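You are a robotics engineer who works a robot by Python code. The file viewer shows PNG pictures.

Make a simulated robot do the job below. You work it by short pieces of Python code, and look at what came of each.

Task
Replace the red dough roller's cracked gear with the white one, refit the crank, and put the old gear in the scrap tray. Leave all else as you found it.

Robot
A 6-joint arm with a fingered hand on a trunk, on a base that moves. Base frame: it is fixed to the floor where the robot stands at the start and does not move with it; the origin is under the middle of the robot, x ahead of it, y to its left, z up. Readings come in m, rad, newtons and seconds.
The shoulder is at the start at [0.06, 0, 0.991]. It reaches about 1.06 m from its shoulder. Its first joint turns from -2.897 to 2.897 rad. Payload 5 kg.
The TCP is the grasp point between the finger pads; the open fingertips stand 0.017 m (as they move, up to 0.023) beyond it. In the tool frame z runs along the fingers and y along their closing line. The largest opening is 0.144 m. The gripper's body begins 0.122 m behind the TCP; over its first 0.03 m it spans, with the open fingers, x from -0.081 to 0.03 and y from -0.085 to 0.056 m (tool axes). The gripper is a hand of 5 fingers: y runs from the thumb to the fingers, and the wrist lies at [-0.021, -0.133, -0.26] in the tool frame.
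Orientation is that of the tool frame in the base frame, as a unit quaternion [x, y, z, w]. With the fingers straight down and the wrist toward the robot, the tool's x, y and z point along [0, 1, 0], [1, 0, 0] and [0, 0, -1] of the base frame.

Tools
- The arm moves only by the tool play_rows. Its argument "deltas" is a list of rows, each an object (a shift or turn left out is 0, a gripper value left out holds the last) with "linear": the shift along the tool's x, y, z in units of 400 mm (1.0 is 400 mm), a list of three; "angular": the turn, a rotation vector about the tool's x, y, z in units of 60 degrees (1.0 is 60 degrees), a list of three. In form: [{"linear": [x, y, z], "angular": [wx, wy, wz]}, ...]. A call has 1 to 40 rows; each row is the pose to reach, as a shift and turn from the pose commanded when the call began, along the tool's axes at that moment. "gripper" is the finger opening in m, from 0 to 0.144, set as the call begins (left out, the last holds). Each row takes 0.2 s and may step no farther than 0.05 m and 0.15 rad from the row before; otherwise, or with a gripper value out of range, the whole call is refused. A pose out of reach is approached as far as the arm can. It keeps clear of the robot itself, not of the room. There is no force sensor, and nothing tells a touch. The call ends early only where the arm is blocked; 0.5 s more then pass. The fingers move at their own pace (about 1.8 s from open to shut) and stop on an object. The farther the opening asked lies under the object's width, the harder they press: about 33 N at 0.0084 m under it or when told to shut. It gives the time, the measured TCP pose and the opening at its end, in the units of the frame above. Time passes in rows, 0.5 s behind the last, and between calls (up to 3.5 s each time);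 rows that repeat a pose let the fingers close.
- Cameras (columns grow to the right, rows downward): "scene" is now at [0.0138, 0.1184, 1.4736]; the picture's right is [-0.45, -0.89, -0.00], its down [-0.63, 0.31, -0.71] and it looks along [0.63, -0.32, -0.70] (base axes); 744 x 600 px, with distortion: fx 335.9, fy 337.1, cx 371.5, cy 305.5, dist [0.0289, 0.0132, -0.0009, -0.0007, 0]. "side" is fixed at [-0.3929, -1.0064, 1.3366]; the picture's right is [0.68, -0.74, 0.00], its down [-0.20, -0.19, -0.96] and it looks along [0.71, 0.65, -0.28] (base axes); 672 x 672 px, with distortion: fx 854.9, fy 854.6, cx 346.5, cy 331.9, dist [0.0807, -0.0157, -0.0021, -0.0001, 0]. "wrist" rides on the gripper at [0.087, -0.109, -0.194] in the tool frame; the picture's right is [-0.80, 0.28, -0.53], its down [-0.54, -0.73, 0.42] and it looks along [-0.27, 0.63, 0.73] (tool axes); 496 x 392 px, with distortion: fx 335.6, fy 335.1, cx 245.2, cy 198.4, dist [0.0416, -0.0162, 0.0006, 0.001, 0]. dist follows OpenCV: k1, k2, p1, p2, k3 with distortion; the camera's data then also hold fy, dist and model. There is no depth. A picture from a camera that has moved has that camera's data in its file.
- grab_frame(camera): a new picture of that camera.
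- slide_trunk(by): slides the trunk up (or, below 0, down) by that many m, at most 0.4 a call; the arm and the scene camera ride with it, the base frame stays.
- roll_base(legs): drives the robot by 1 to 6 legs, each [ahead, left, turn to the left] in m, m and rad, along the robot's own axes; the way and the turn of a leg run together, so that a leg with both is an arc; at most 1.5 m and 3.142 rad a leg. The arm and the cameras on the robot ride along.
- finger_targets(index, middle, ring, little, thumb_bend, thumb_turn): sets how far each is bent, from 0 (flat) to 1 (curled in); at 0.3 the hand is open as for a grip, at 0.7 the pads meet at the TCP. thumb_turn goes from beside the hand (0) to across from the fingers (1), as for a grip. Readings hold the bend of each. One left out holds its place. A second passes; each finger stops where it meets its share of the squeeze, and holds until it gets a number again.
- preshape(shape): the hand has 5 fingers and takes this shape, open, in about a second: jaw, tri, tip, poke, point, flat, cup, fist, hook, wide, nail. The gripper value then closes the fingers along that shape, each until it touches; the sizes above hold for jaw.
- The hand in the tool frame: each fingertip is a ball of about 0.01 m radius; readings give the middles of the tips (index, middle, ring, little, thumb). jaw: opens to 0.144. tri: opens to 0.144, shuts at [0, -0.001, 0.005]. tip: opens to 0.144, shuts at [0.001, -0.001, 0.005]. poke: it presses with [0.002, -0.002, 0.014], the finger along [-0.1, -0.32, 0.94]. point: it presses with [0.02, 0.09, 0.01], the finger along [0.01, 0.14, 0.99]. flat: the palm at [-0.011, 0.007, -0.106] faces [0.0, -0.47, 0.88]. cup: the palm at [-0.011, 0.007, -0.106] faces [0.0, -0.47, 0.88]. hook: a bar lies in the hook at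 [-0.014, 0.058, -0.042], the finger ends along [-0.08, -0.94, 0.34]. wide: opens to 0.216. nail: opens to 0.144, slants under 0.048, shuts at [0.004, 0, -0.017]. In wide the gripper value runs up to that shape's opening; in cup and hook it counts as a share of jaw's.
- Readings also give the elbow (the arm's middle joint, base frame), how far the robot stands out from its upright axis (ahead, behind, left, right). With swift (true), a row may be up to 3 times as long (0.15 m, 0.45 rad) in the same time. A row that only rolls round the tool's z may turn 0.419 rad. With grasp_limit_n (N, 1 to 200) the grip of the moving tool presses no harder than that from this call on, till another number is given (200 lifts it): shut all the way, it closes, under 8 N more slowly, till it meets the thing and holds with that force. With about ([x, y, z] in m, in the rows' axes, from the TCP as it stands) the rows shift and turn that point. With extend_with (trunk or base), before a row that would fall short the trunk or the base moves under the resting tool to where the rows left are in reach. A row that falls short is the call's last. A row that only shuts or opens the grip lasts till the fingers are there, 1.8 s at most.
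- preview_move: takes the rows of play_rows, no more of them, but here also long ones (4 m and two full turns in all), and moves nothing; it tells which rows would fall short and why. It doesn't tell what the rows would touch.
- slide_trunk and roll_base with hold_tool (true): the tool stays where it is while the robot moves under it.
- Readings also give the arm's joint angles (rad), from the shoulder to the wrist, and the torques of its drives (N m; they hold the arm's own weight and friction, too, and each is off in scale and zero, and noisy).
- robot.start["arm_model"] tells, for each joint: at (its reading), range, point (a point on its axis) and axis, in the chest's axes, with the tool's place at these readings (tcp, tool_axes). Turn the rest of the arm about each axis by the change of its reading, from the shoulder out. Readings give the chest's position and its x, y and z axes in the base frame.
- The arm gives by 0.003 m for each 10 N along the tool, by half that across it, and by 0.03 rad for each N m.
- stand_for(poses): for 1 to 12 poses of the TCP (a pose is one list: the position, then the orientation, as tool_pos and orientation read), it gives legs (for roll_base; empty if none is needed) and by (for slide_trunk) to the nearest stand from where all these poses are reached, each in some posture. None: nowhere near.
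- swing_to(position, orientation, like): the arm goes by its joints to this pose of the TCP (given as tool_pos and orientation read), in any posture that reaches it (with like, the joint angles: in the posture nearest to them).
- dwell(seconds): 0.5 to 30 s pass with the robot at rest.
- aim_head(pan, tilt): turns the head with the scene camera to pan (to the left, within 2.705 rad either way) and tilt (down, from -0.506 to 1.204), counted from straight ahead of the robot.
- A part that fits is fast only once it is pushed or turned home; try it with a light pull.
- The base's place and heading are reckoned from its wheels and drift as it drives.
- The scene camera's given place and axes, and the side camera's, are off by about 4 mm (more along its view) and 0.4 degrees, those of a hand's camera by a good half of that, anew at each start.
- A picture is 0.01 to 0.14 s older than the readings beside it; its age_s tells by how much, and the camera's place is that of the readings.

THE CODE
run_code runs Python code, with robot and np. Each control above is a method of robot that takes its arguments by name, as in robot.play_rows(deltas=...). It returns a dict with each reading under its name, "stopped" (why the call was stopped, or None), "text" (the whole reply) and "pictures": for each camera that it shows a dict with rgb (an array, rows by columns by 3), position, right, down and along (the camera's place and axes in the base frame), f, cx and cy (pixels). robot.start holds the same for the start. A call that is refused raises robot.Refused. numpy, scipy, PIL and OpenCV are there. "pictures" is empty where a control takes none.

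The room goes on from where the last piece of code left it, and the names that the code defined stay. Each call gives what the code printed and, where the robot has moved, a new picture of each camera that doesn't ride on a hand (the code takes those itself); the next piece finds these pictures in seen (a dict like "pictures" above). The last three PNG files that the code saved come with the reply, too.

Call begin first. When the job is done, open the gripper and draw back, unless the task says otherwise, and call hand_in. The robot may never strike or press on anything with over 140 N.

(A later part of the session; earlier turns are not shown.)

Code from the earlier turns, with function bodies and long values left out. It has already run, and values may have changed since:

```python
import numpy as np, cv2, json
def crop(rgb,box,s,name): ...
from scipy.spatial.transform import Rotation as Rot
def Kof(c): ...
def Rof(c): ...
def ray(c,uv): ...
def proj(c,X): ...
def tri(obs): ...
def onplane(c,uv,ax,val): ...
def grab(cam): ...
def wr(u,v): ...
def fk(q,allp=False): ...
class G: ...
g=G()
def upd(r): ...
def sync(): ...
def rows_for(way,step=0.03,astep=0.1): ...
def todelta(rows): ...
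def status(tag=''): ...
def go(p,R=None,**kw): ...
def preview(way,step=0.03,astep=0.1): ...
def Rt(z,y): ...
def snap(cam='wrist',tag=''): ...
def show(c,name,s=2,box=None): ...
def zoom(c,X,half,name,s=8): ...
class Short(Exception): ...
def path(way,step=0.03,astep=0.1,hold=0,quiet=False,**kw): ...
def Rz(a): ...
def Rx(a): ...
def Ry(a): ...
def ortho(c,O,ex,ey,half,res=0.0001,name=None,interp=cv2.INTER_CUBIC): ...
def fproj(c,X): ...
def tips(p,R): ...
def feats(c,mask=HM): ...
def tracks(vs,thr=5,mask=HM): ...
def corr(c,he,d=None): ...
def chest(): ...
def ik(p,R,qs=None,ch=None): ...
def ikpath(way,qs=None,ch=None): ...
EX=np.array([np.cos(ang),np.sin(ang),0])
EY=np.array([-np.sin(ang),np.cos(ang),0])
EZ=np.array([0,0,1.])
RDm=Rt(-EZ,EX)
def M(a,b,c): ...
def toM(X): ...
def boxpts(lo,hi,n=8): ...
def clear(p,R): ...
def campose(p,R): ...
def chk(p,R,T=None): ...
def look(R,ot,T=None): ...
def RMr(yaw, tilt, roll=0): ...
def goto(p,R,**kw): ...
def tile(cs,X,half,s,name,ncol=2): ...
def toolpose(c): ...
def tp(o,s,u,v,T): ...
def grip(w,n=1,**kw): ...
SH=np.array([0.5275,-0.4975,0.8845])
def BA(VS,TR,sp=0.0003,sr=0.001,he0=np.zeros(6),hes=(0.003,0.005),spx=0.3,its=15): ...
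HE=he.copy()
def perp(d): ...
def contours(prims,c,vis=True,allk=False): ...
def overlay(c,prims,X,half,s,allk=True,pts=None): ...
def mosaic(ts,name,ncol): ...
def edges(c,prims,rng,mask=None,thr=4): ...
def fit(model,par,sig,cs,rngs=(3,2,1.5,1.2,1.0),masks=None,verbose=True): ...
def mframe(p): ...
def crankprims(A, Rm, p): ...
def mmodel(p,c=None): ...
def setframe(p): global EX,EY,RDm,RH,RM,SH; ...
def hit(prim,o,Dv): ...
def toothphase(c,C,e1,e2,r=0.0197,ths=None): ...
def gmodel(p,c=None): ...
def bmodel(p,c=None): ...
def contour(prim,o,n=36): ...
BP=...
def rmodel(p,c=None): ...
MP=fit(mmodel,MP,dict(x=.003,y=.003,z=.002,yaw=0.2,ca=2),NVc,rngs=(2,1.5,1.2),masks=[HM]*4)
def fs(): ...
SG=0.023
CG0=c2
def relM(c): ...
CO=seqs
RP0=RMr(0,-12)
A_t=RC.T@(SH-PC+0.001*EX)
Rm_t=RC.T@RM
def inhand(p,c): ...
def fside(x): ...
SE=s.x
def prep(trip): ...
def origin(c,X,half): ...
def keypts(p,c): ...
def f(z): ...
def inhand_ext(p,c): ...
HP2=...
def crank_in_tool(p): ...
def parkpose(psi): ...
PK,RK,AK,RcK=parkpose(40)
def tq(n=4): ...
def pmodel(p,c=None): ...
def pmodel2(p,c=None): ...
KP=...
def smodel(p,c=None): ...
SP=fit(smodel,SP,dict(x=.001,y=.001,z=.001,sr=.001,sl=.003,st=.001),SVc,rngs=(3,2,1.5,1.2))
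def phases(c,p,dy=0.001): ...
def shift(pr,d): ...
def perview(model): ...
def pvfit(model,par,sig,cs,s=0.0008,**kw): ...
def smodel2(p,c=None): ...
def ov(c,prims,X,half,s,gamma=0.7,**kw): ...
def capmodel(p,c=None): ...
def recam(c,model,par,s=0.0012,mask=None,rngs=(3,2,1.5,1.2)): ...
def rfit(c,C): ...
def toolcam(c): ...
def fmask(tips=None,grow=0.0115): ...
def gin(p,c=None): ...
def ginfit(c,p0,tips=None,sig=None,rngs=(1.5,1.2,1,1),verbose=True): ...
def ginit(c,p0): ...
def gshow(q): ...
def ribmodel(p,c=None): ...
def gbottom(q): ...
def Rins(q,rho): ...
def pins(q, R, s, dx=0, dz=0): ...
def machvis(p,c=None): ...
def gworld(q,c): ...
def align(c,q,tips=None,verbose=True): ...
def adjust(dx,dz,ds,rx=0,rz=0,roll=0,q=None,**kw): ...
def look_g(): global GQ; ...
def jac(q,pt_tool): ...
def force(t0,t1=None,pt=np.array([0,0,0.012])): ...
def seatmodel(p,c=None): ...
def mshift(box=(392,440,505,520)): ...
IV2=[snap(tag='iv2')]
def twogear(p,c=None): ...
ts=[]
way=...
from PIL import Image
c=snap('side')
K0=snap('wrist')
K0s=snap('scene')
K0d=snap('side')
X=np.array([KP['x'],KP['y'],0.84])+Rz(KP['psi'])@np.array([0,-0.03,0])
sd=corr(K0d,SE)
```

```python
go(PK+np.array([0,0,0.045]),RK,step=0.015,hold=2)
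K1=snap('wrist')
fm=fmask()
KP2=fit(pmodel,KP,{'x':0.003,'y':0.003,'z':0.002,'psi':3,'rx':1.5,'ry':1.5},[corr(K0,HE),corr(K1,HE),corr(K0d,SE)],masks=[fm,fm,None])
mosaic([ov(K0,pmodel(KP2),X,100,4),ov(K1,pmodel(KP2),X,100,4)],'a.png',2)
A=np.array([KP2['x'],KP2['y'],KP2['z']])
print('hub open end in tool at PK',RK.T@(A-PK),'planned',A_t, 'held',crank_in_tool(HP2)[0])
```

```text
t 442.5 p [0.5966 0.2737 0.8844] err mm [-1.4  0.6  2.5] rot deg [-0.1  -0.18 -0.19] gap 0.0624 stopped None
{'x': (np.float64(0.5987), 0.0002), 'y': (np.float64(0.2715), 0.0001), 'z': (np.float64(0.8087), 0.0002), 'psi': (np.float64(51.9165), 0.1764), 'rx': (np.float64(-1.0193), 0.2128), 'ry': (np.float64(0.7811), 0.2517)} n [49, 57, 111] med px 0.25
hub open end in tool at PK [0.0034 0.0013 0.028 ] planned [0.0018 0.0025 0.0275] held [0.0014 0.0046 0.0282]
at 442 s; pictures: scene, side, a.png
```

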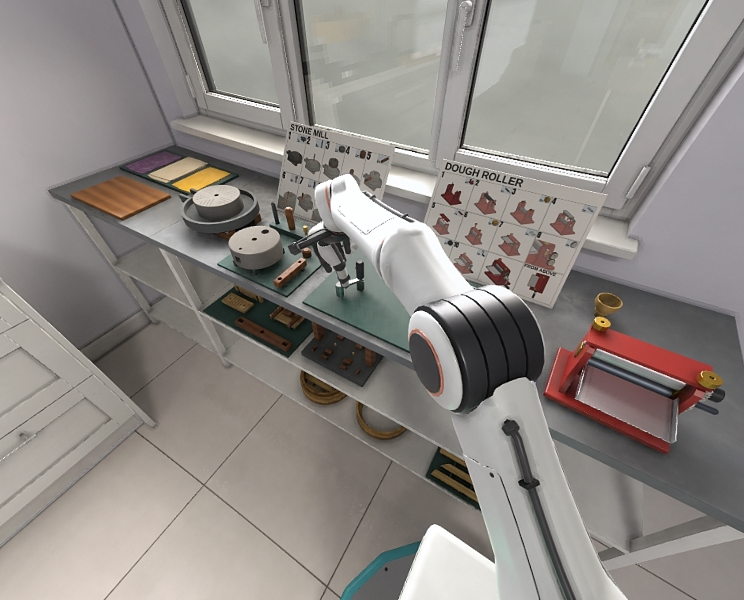

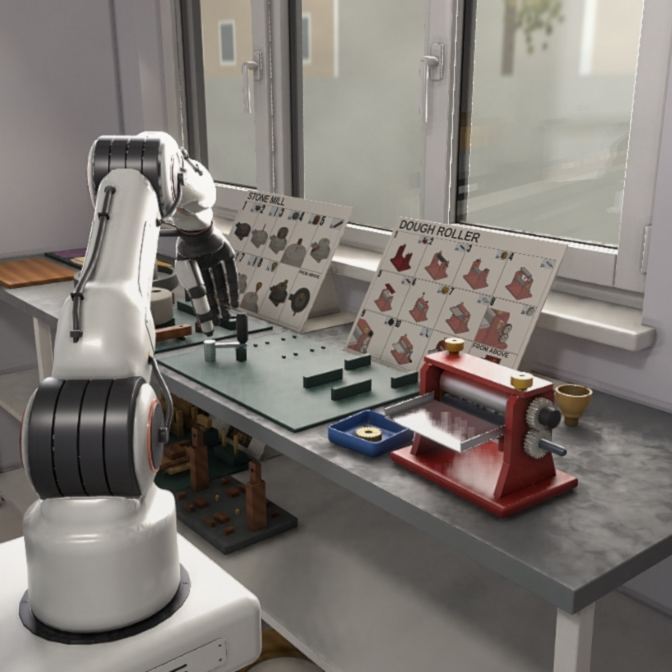

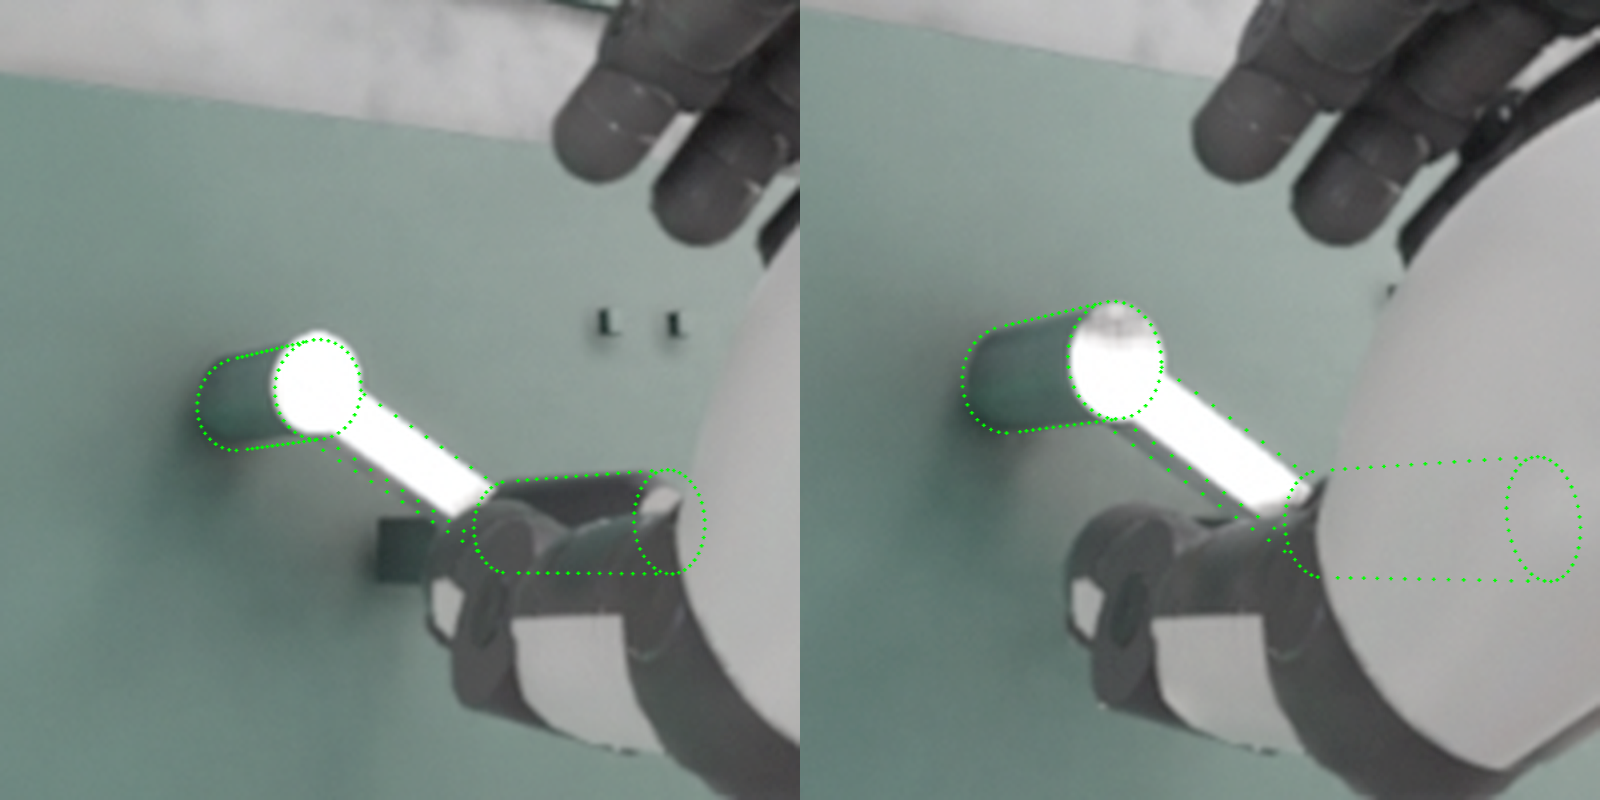

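```python
Ag=np.array([KP2['x'],KP2['y'],0.8085+SG])
PKg=Ag-RK@np.array([-0.0028,0.0015,0.0053]);print(PKg,PK)
TF=np.array(g.r['joint torques'])
go(PKg+np.array([0.001,0,0.02]),RK,step=0.01,hold=1)
go(PKg+np.array([0.001,0,-0.001]),RK,step=0.006,hold=2)
print(force(TF))
K2=snap('wrist');K2d=snap('side');K2s=snap('scene')
fm=fmask()
KP3=fit(pmodel,KP2,{'x':0.003,'y':0.003,'z':0.0005,'psi':3,'rx':0.5,'ry':0.5},[corr(K2,HE)],masks=[fm])
tp,tR=toolpose(K2)
print('grip point in tool',tR.T@(np.array([KP3['x'],KP3['y'],KP3['z']+SG])-tp))
sd=corr(K2d,SE);sd['gamma']=0.7
mosaic([ov(K2,pmodel(KP3),X,100,4),overlay(sd,pmodel(KP3),X,50,8)],'a.png',2)
```

```text
[0.5951 0.2729 0.8363] [0.598  0.2731 0.8369]
 t 443.6 p [0.5947 0.2731 0.8585] err mm [-1.4  0.2  2.2] rot deg [-0.11 -0.17 -0.05] gap 0.0624 stopped None
 t 444.9 p [0.5931 0.2724 0.8364] err mm [-3.  -0.5  1.1] rot deg [-0.11 -0.17 -0.05] gap 0.0624 stopped None
[0.2 0.7 0.5]
{'x': (np.float64(0.5977), 0.0006), 'y': (np.float64(0.2722), 0.0002), 'z': (np.float64(0.8085), 0.0005), 'psi': (np.float64(56.6074), 1.4379), 'rx': (np.float64(-0.8231), 0.3383), 'ry': (np.float64(0.5986), 0.4501)} n [43] med px 0.12
grip point in tool [-0.0026  0.0023  0.0054]
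at 445 s; pictures: scene, side, a.png
```

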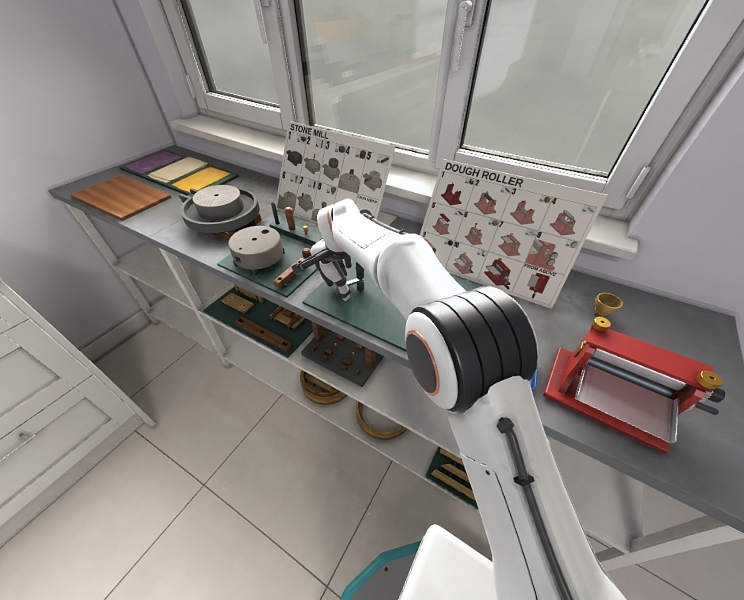

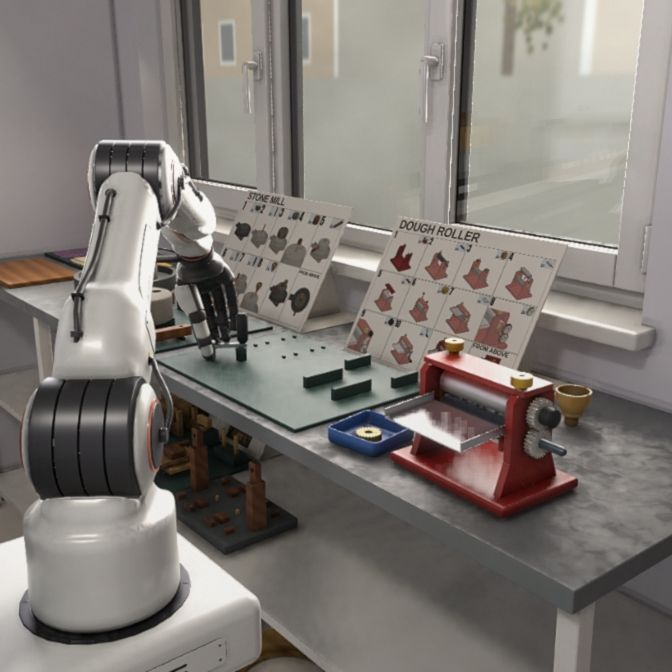

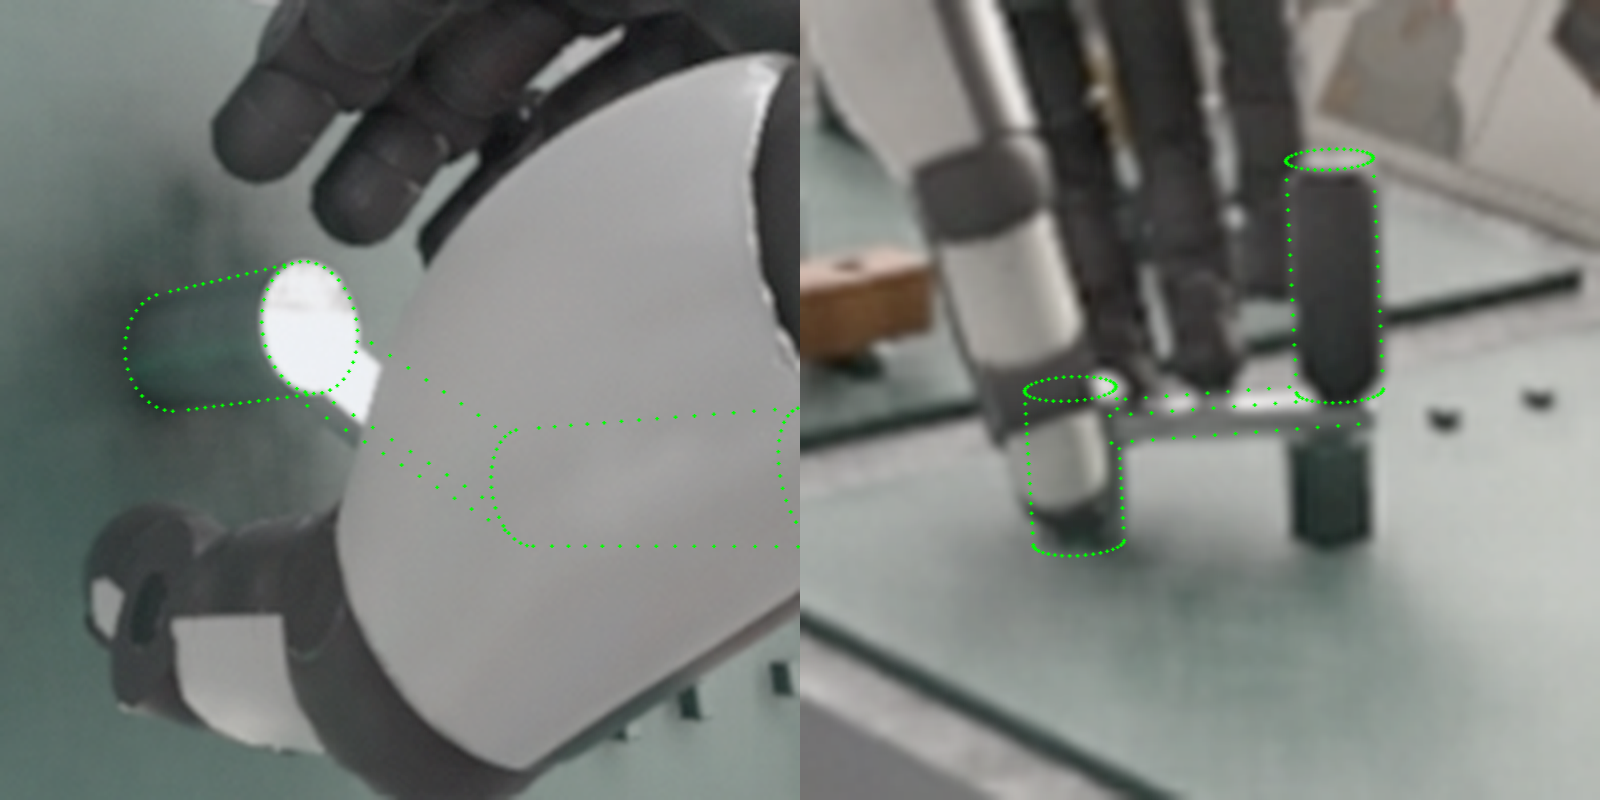

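```python
upd(robot.finger_targets(index=0.60,middle=0.60,thumb_bend=0.60));fs()
K3=snap('wrist')
upd(robot.finger_targets(index=0.75,middle=0.75,thumb_bend=0.75));fs()
upd(robot.dwell(seconds=0.8));fs();status();print(force(TF))
K4=snap('wrist');K4d=snap('side')
def crop(c,box=(110,170,330,370),s=4,gamma=0.7):
    x0,y0,x1,y1=box;im=np.array(Image.fromarray(c['rgb'][y0:y1,x0:x1]).resize(((x1-x0)*s,(y1-y0)*s),Image.LANCZOS));return (255*(im/255.)**gamma).astype(np.uint8)
print(type(CO),type(CG0))
mosaic([crop(K3,s=3),crop(K4,s=3),crop(CO[-1],s=3),crop(CG0,s=3)],'a.png',2)
sd=corr(K4d,SE);sd['gamma']=0.7
mosaic([overlay(sd,pmodel(KP2),X,50,8)],'b.png',1)
```

```text
gap 0.0425 fingers [0.6, 0.6, 0.53, 0.53, 0.61, 1.0] [[0.0083, 0.0281, 0.0057], [-0.0158, 0.0277, 0.0065], [-0.0393, 0.0424, 0.0001], [-0.061, 0.0444, -0.017], [0.002, -0.0291, 0.0046]]
gap 0.0008 fingers [0.71, 0.7, 0.53, 0.53, 0.74, 1.0] [[0.0092, 0.0098, 0.0007], [-0.016, 0.0152, 0.001], [-0.0393, 0.0424, 0.0001], [-0.061, 0.0444, -0.017], [0.0089, -0.006, 0.0028]]
gap 0.0006 fingers [0.71, 0.7, 0.53, 0.53, 0.74, 1.0] [[0.0092, 0.0098, 0.0007], [-0.0169, 0.0144, 0.0012], [-0.0393, 0.0424, 0.0001], [-0.061, 0.0444, -0.017], [0.0083, -0.0063, 0.0028]]
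 t 447.6 p [0.5927 0.2727 0.838 ] err mm [-3.4 -0.2  2.7] rot deg [-0.11 -0.17 -0.05] gap 0.0006 stopped None
[-0.1  0.6  0.3]
<class 'list'> <class 'dict'>
at 448 s; pictures: scene, side, a.png, b.png
```

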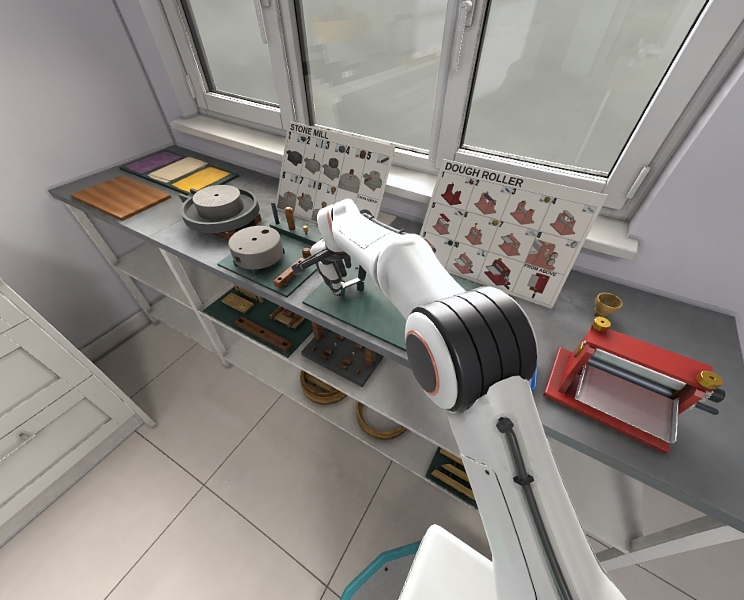

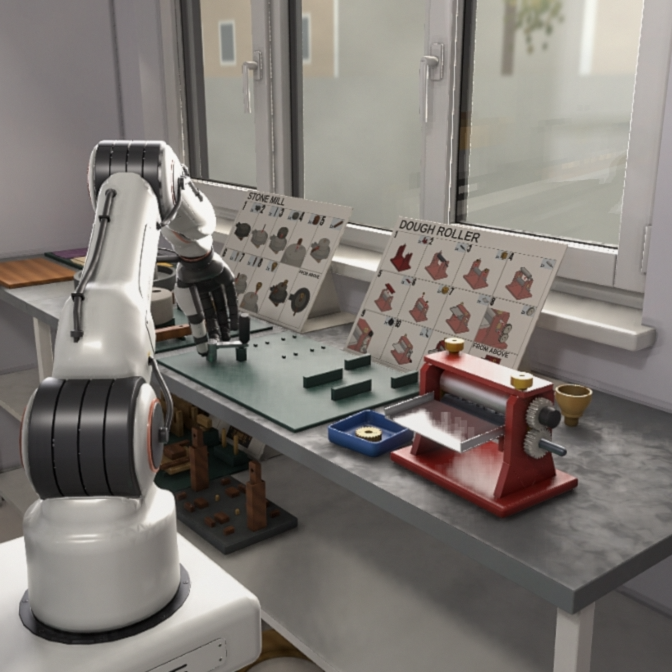

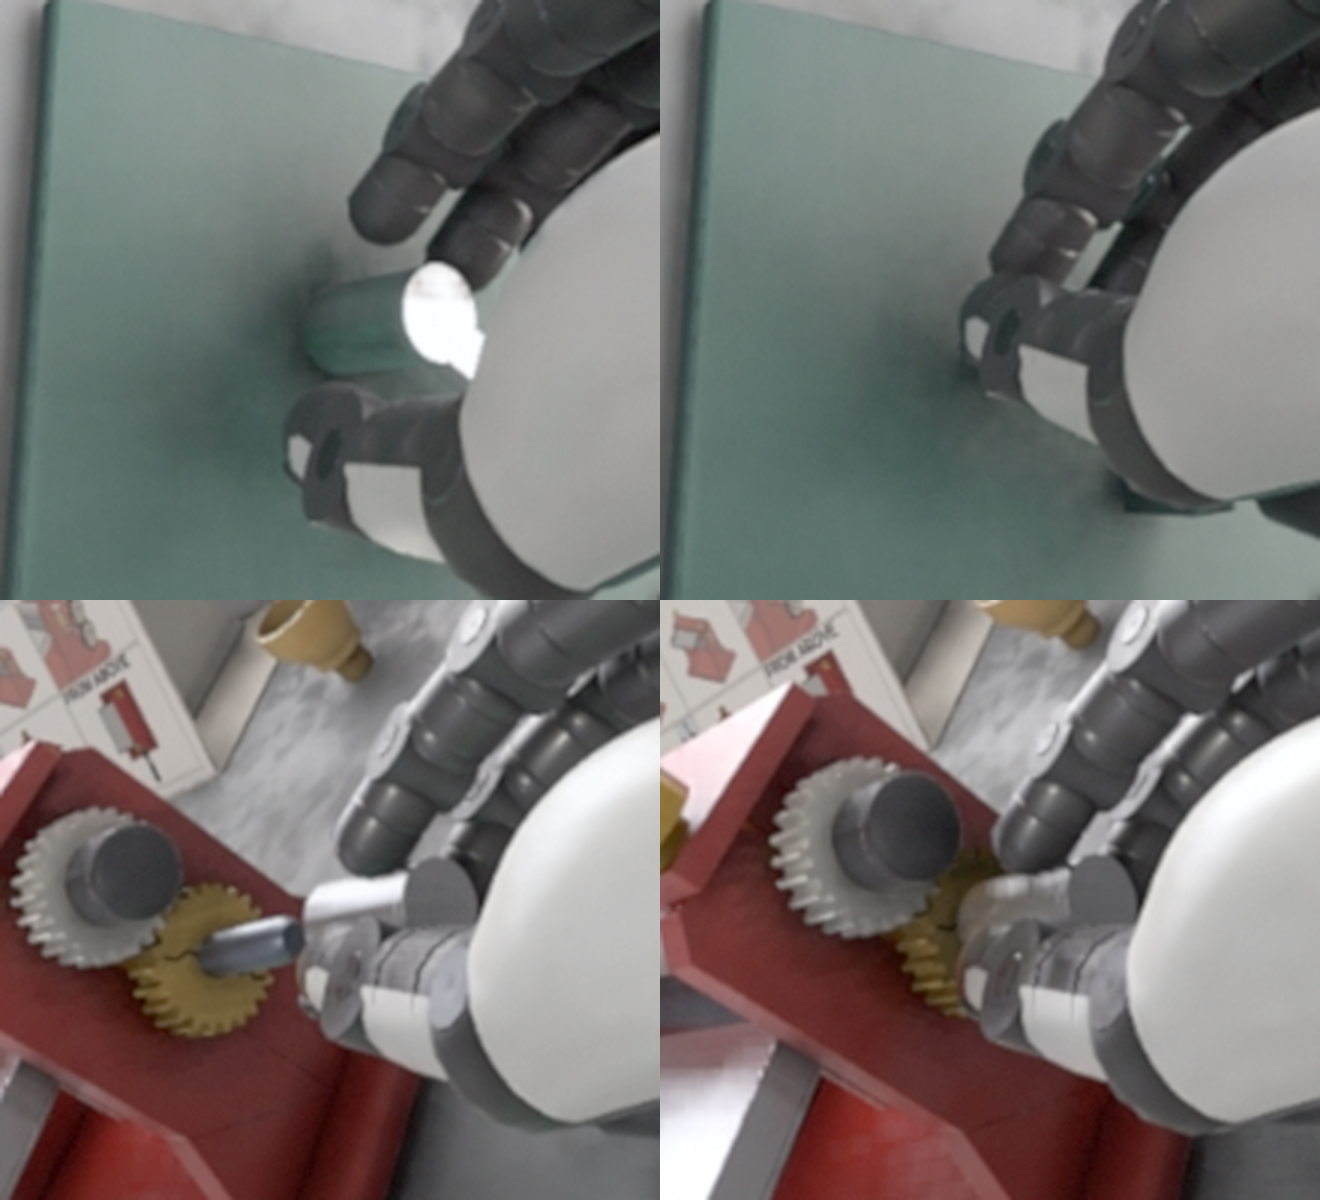

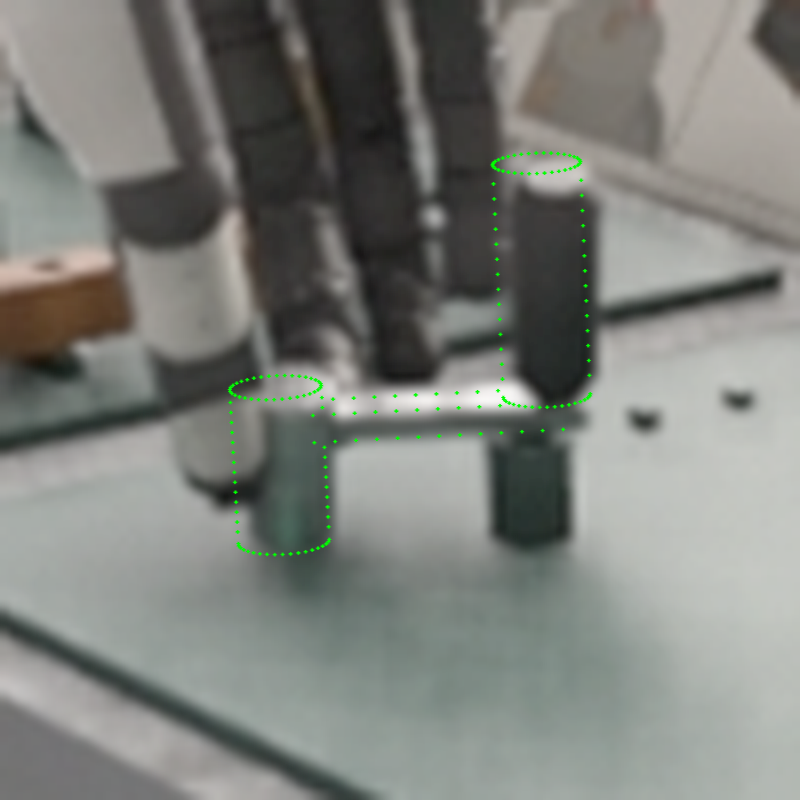

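```python
K4s=snap('scene')
sc=dict(K4s);sc['gamma']=0.7
sc0=dict(K2s);sc0['gamma']=0.7
sd0=corr(K2d,SE);sd0['gamma']=0.7
mosaic([overlay(sc0,None,X,40,10),overlay(sc,None,X,40,10),overlay(sd0,None,X,50,8),overlay(sd,None,X,50,8)],'a.png',2)
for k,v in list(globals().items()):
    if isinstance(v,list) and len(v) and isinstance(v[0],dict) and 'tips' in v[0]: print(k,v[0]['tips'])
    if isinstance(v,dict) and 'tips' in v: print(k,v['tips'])
print(g.r['text'])
```

```text
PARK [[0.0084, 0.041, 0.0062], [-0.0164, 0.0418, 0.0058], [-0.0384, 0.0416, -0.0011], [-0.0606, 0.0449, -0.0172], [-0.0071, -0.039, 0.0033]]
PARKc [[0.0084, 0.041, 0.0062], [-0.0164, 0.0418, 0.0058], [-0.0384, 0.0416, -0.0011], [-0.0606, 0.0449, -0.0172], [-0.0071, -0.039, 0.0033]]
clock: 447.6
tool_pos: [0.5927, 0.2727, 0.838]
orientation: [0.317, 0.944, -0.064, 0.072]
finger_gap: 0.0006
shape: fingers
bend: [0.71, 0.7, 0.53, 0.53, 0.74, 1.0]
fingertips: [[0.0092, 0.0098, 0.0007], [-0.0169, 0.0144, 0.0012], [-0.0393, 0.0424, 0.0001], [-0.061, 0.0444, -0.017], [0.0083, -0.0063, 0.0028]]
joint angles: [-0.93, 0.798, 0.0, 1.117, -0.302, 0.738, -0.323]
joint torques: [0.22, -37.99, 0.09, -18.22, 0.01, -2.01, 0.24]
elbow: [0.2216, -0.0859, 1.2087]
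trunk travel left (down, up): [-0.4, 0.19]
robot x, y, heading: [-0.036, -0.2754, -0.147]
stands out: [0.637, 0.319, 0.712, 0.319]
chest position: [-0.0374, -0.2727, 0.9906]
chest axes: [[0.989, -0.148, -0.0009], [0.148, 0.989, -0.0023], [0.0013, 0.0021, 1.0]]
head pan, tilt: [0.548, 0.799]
at 448 s; pictures: a.png
```

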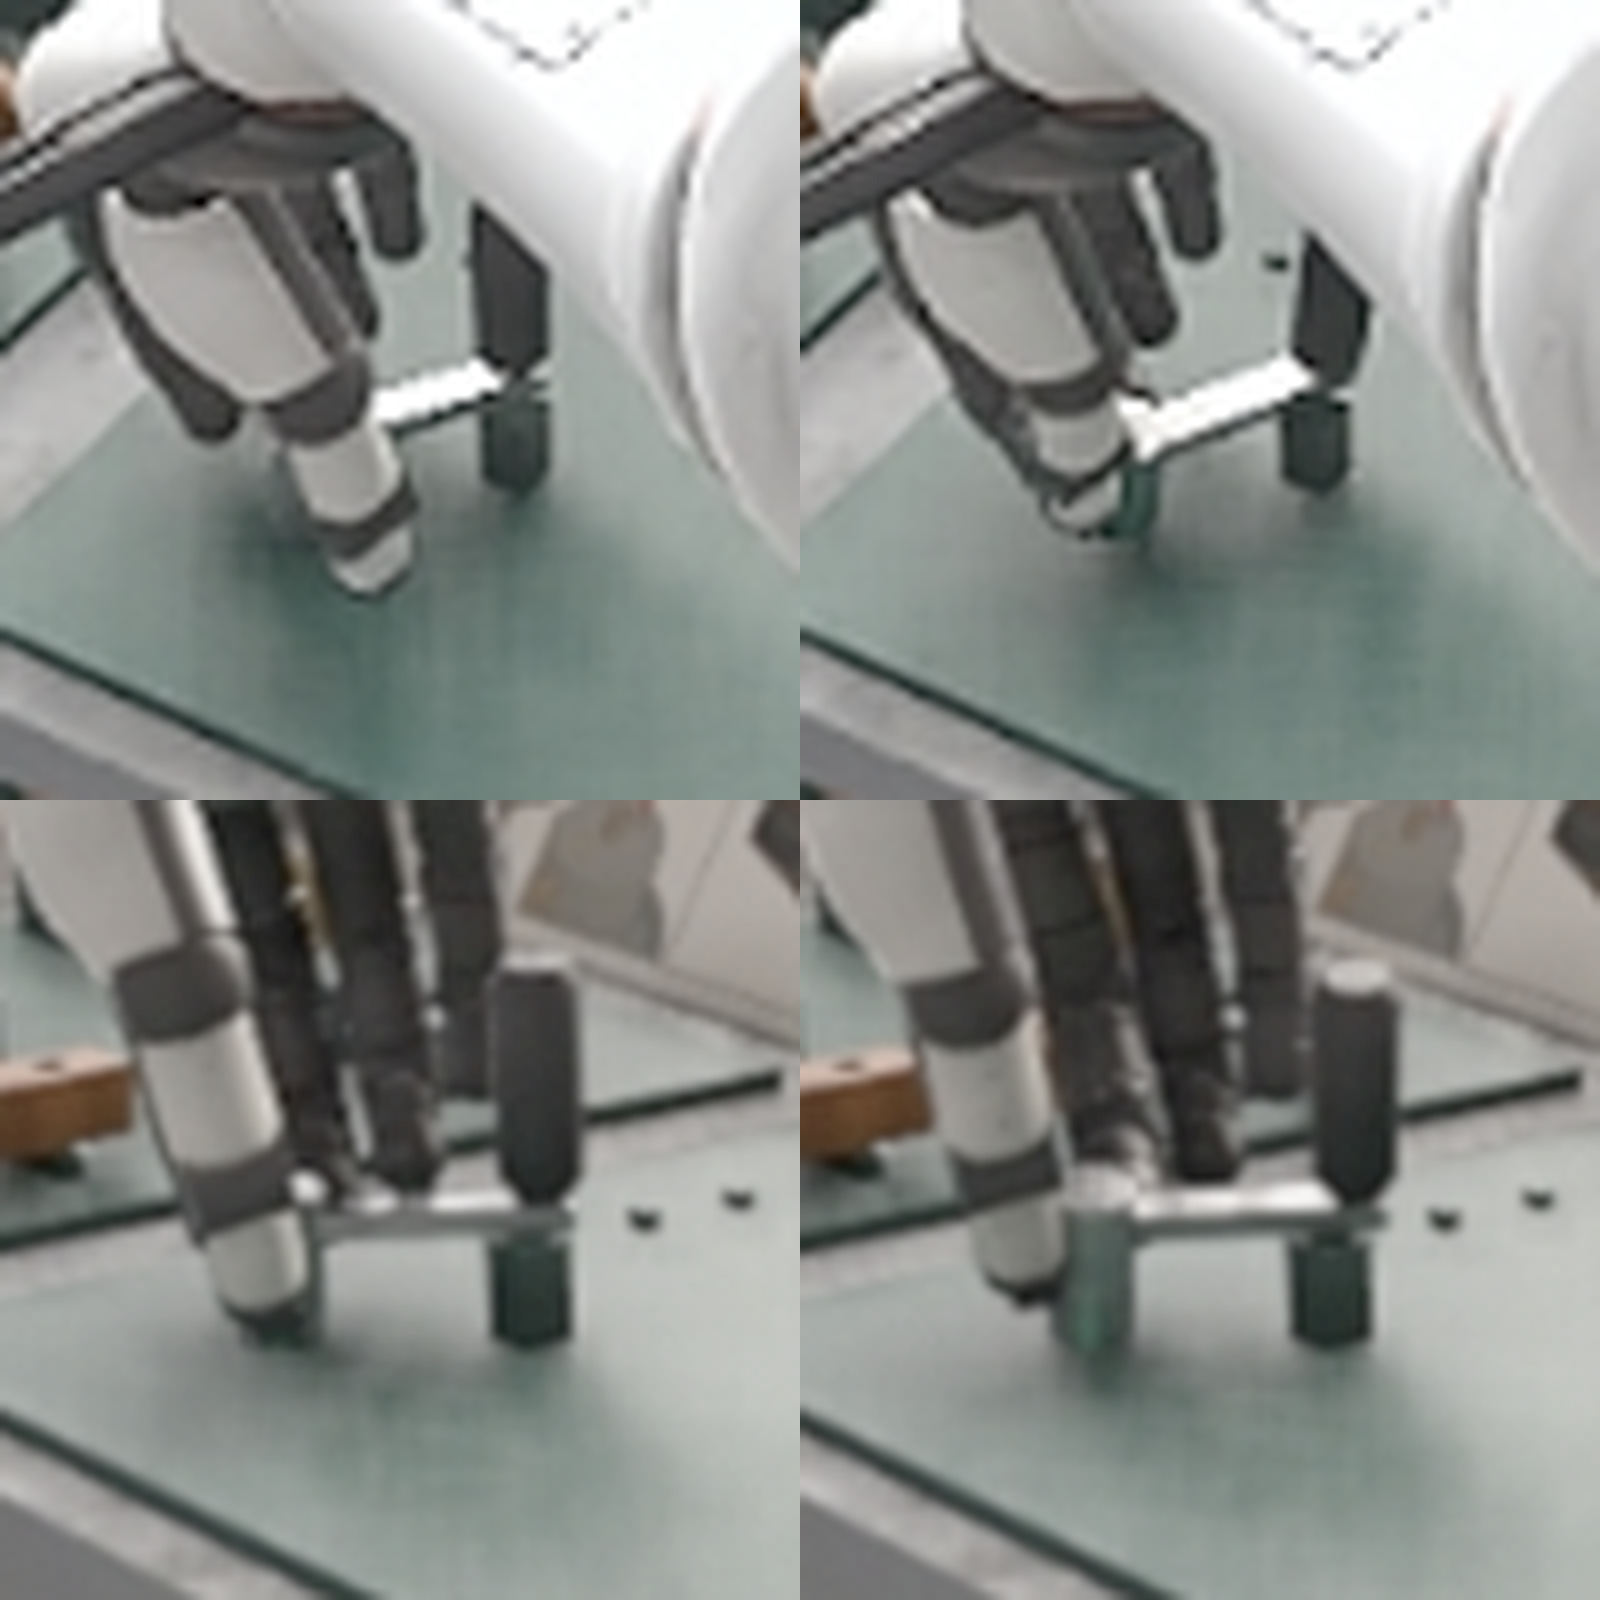

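```python
print(BP)
sc0=dict(K0s);sc0['gamma']=0.7
sd0=corr(K0d,SE);sd0['gamma']=0.7
mosaic([overlay(sc0,pmodel(KP2)+bmodel(BP),X,40,10),overlay(sd0,pmodel(KP2)+bmodel(BP),X,50,8)],'a.png',2)
```

```text
{'x': 0.6408315824067443, 'y': 0.22698701813615357, 'z': 0.8346585937880727, 'w': 0.015280320381938845, 'h': 0.026016407476590325, 'yaw': -6.902083434395333}
at 448 s; pictures: a.png
```

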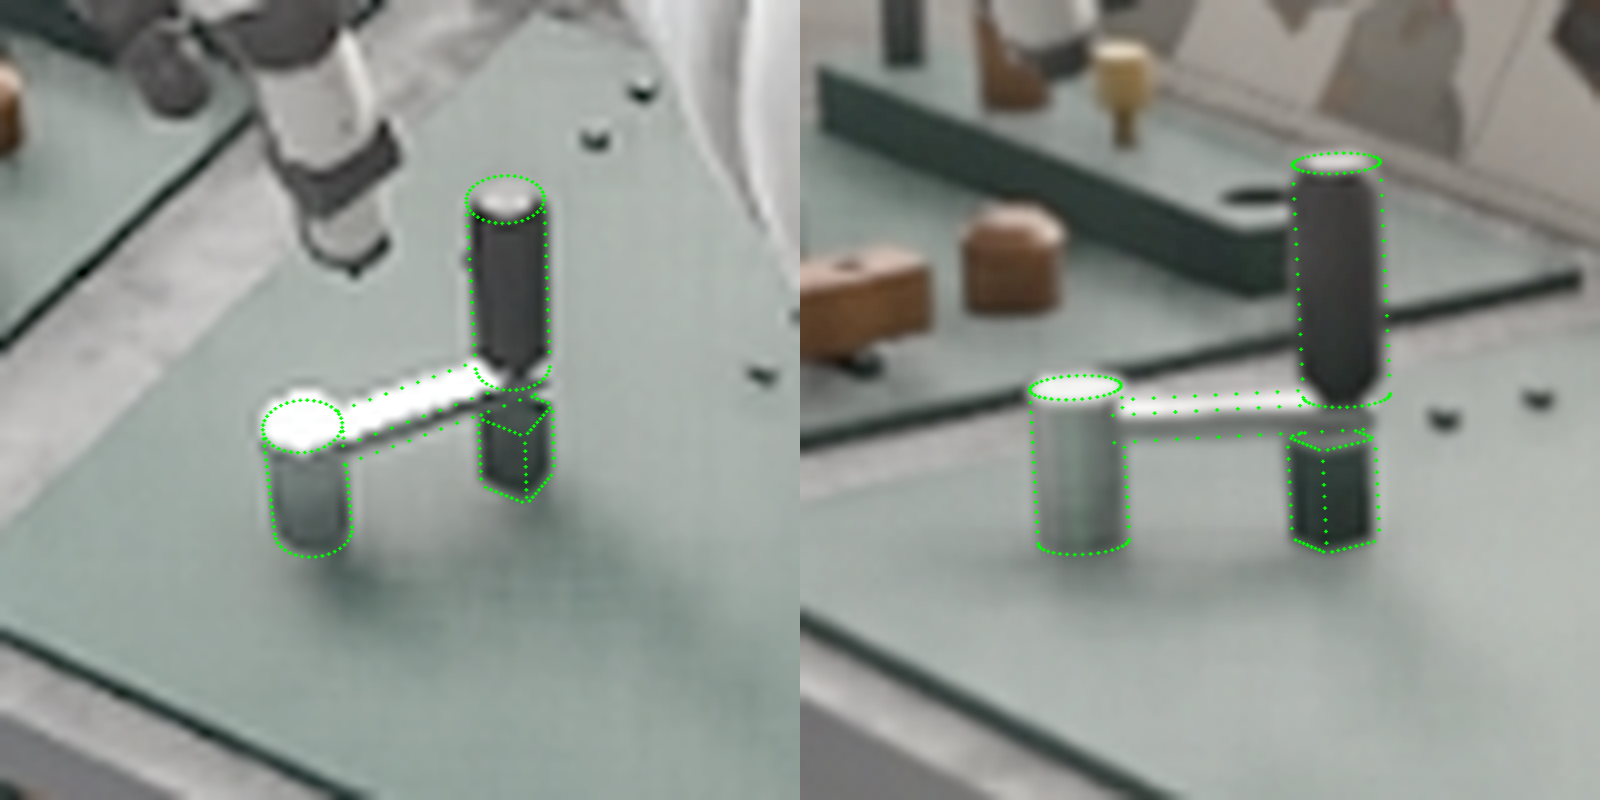

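```python
def kmodel(p,c=None):
    # psi yaw, roll about the arm (lean), pitch
    d=Rz(p['psi'])@np.array([0,-1.,0]);n=np.cross(EZ,d)
    Rr=Rot.from_rotvec(np.radians(p['lean'])*d).as_matrix();Rp=Rot.from_rotvec(np.radians(p['pit'])*n).as_matrix()
    R_=Rp@Rr@np.array([np.cross(-EZ,-d),-EZ,-d]).T
    z=0.8085+0.011*np.hypot(np.sin(np.radians(p['lean'])),np.sin(np.radians(p['pit'])))+p['dz']
    return crankprims(np.array([p['x'],p['y'],z]),R_,{**MP,'hdr':0.0098})
def boxmask(c,X,half,s,polys):
    u,v=fproj(c,X)[0];h,w_=c['rgb'].shape[:2];x0=int(np.clip(u-half,0,w_-2*half));y0=int(np.clip(v-half,0,h-2*half))
    m=np.full((h,w_),255,np.uint8)
    for P_ in polys: cv2.fillPoly(m,[np.round(np.array(P_)/s+[x0,y0]-0.5).astype(np.int32)],0)
    return m
k0={'x':KP2['x'],'y':KP2['y'],'psi':51.9,'lean':0,'pit':0,'dz':0}
sig={'x':0.005,'y':0.005,'psi':6,'lean':6,'pit':2,'dz':0.0007}
kA=fit(kmodel,k0,sig,[dict(K0s),corr(K0d,SE)],rngs=(2,1.5,1.2,1.0))
c1,c2=dict(K4s),corr(K4d,SE)
ms=[boxmask(c1,X,40,10,[[(0,0),(0,700),(325,700),(325,400),(380,360),(440,250),(440,180),(700,400),(800,0)]]),boxmask(c2,X,50,8,[[(0,0),(0,520),(262,510),(270,380),(500,370),(500,0)]])]
for lean0 in (0,6,12,18):
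    kB=fit(kmodel,{**k0,'x':k0['x']-0.002,'y':k0['y']-0.005,'lean':lean0},sig,[c1,c2],masks=ms,rngs=(2.5,2,1.5,1.2,1.0))
    if lean0==12: kB_=kB
kB=kB_
c1['gamma']=c2['gamma']=0.7
tipsw=g.p+np.array(g.r['fingertips'])@g.R.T
mosaic([overlay(c1,kmodel(kB),X,40,10,pts=tipsw),overlay(c2,kmodel(kB),X,50,8,pts=tipsw)],'a.png',2)
pr=kmodel(kB);tp,tR=toolpose(K4);print('hub bottom/top in tool',tR.T@(pr[0][1]-tp),tR.T@(pr[0][2]-tp))
```

```text
{'x': (np.float64(0.601), 0.0005), 'y': (np.float64(0.2741), 0.0005), 'psi': (np.float64(50.1103), 0.6476), 'lean': (np.float64(1.3215), 0.7204), 'pit': (np.float64(-0.4866), 0.238), 'dz': (np.float64(-0.0006), 0.0002)} n [114, 113] med px 0.24
{'x': (np.float64(0.6017), 0.0006), 'y': (np.float64(0.2716), 0.0006), 'psi': (np.float64(55.5313), 0.6215), 'lean': (np.float64(10.9078), 0.8099), 'pit': (np.float64(0.4667), 0.2695), 'dz': (np.float64(0.0003), 0.0003)} n [67, 80] med px 0.2
{'x': (np.float64(0.6017), 0.0006), 'y': (np.float64(0.2716), 0.0005), 'psi': (np.float64(55.5864), 0.62), 'lean': (np.float64(10.9407), 0.8013), 'pit': (np.float64(0.4669), 0.2683), 'dz': (np.float64(0.0003), 0.0003)} n [67, 81] med px 0.21
{'x': (np.float64(0.6017), 0.0006), 'y': (np.float64(0.2716), 0.0005), 'psi': (np.float64(55.523), 0.6208), 'lean': (np.float64(11.0021), 0.7988), 'pit': (np.float64(0.4519), 0.2696), 'dz': (np.float64(0.0003), 0.0003)} n [67, 81] med px 0.22
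{'x': (np.float64(0.6017), 0.0006), 'y': (np.float64(0.2717), 0.0006), 'psi': (np.float64(55.5564), 0.6192), 'lean': (np.float64(11.1197), 0.8042), 'pit': (np.float64(0.4476), 0.2683), 'dz': (np.float64(0.0003), 0.0003)} n [67, 81] med px 0.22
hub bottom/top in tool [-0.0028  0.0052  0.0259] [-0.0101 -0.0051 -0.0111]
at 448 s; pictures: a.png
```

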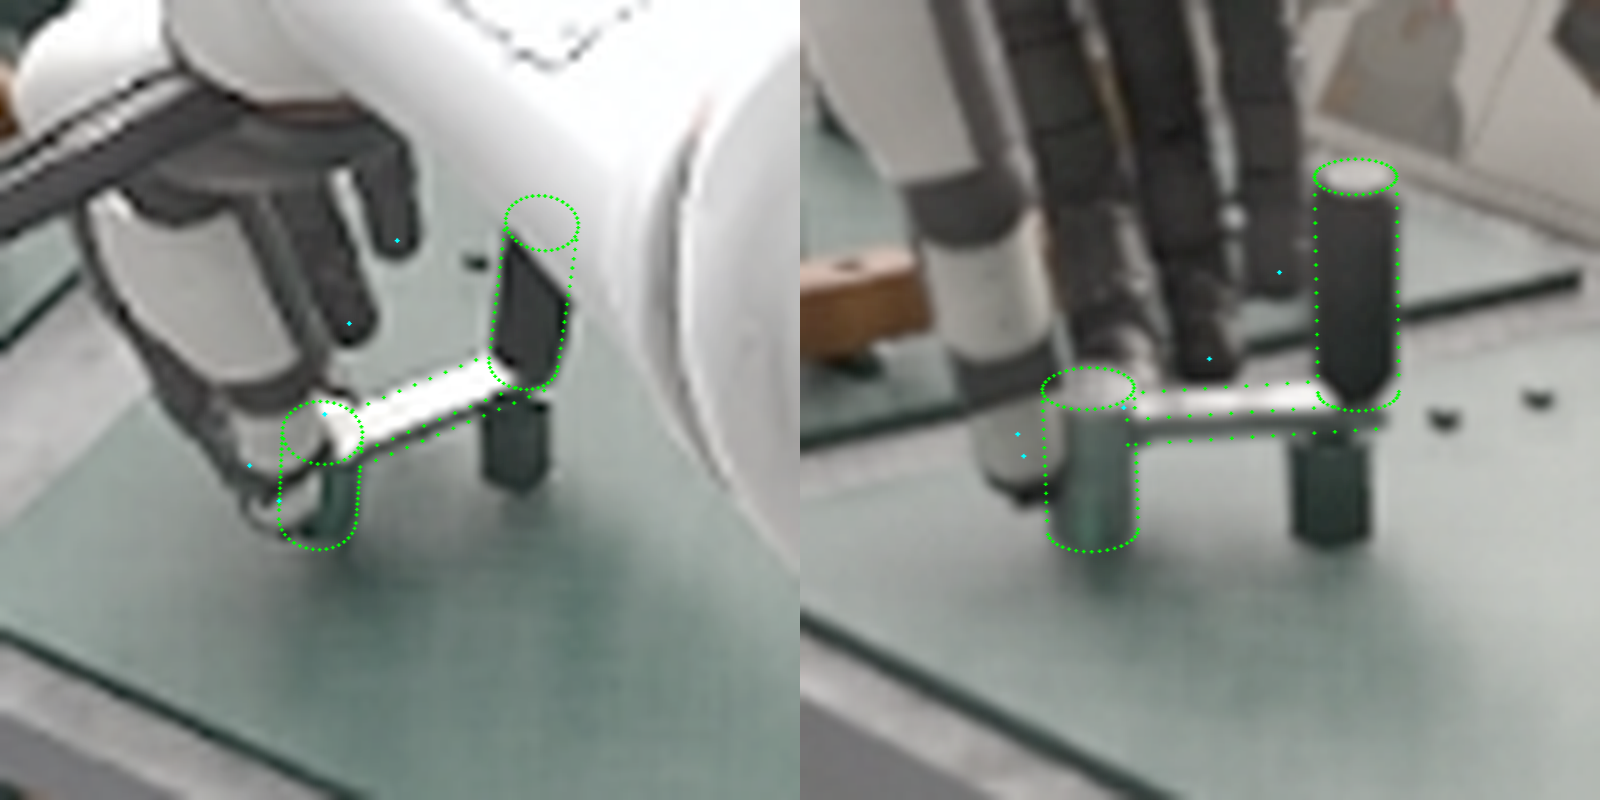

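```python
tiles=[]
def sidecrop():
    c=corr(snap('side'),SE);c['gamma']=0.7;return overlay(c,None,X,40,5)
tiles.append(sidecrop())
for (i_,m_,t_) in [(0.70,0.697,0.73),(0.69,0.69,0.715),(0.68,0.683,0.70),(0.672,0.676,0.685)]:
    upd(robot.finger_targets(index=i_,middle=m_,thumb_bend=t_));fs();tiles.append(sidecrop())
K5=snap('wrist');tiles.append(np.array(Image.fromarray(crop(K5,s=2)).resize((400,400))))
mosaic(tiles,'a.png',3)
```

```text
gap 0.0038 fingers [0.68, 0.71, 0.53, 0.53, 0.72, 1.0] [[0.0086, 0.0115, 0.0058], [-0.0152, 0.0093, 0.0055], [-0.0393, 0.0424, 0.0001], [-0.061, 0.0444, -0.017], [0.0012, -0.0064, 0.0019]]
gap 0.0042 fingers [0.69, 0.69, 0.53, 0.53, 0.72, 1.0] [[0.009, 0.0128, 0.0062], [-0.0166, 0.0115, 0.0055], [-0.0393, 0.0424, 0.0001], [-0.061, 0.0444, -0.017], [-0.0005, -0.003, 0.0016]]
gap 0.0108 fingers [0.68, 0.68, 0.53, 0.53, 0.7, 1.0] [[0.0098, 0.0142, 0.0057], [-0.015, 0.0135, 0.0052], [-0.0393, 0.0424, 0.0001], [-0.061, 0.0444, -0.017], [0.0004, -0.0104, 0.0035]]
gap 0.016 fingers [0.67, 0.67, 0.53, 0.53, 0.67, 1.0] [[0.0085, 0.016, 0.0058], [-0.0158, 0.016, 0.0049], [-0.0393, 0.0424, 0.0001], [-0.061, 0.0444, -0.017], [0.0003, -0.0144, 0.0044]]
at 452 s; pictures: scene, side, a.png
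```

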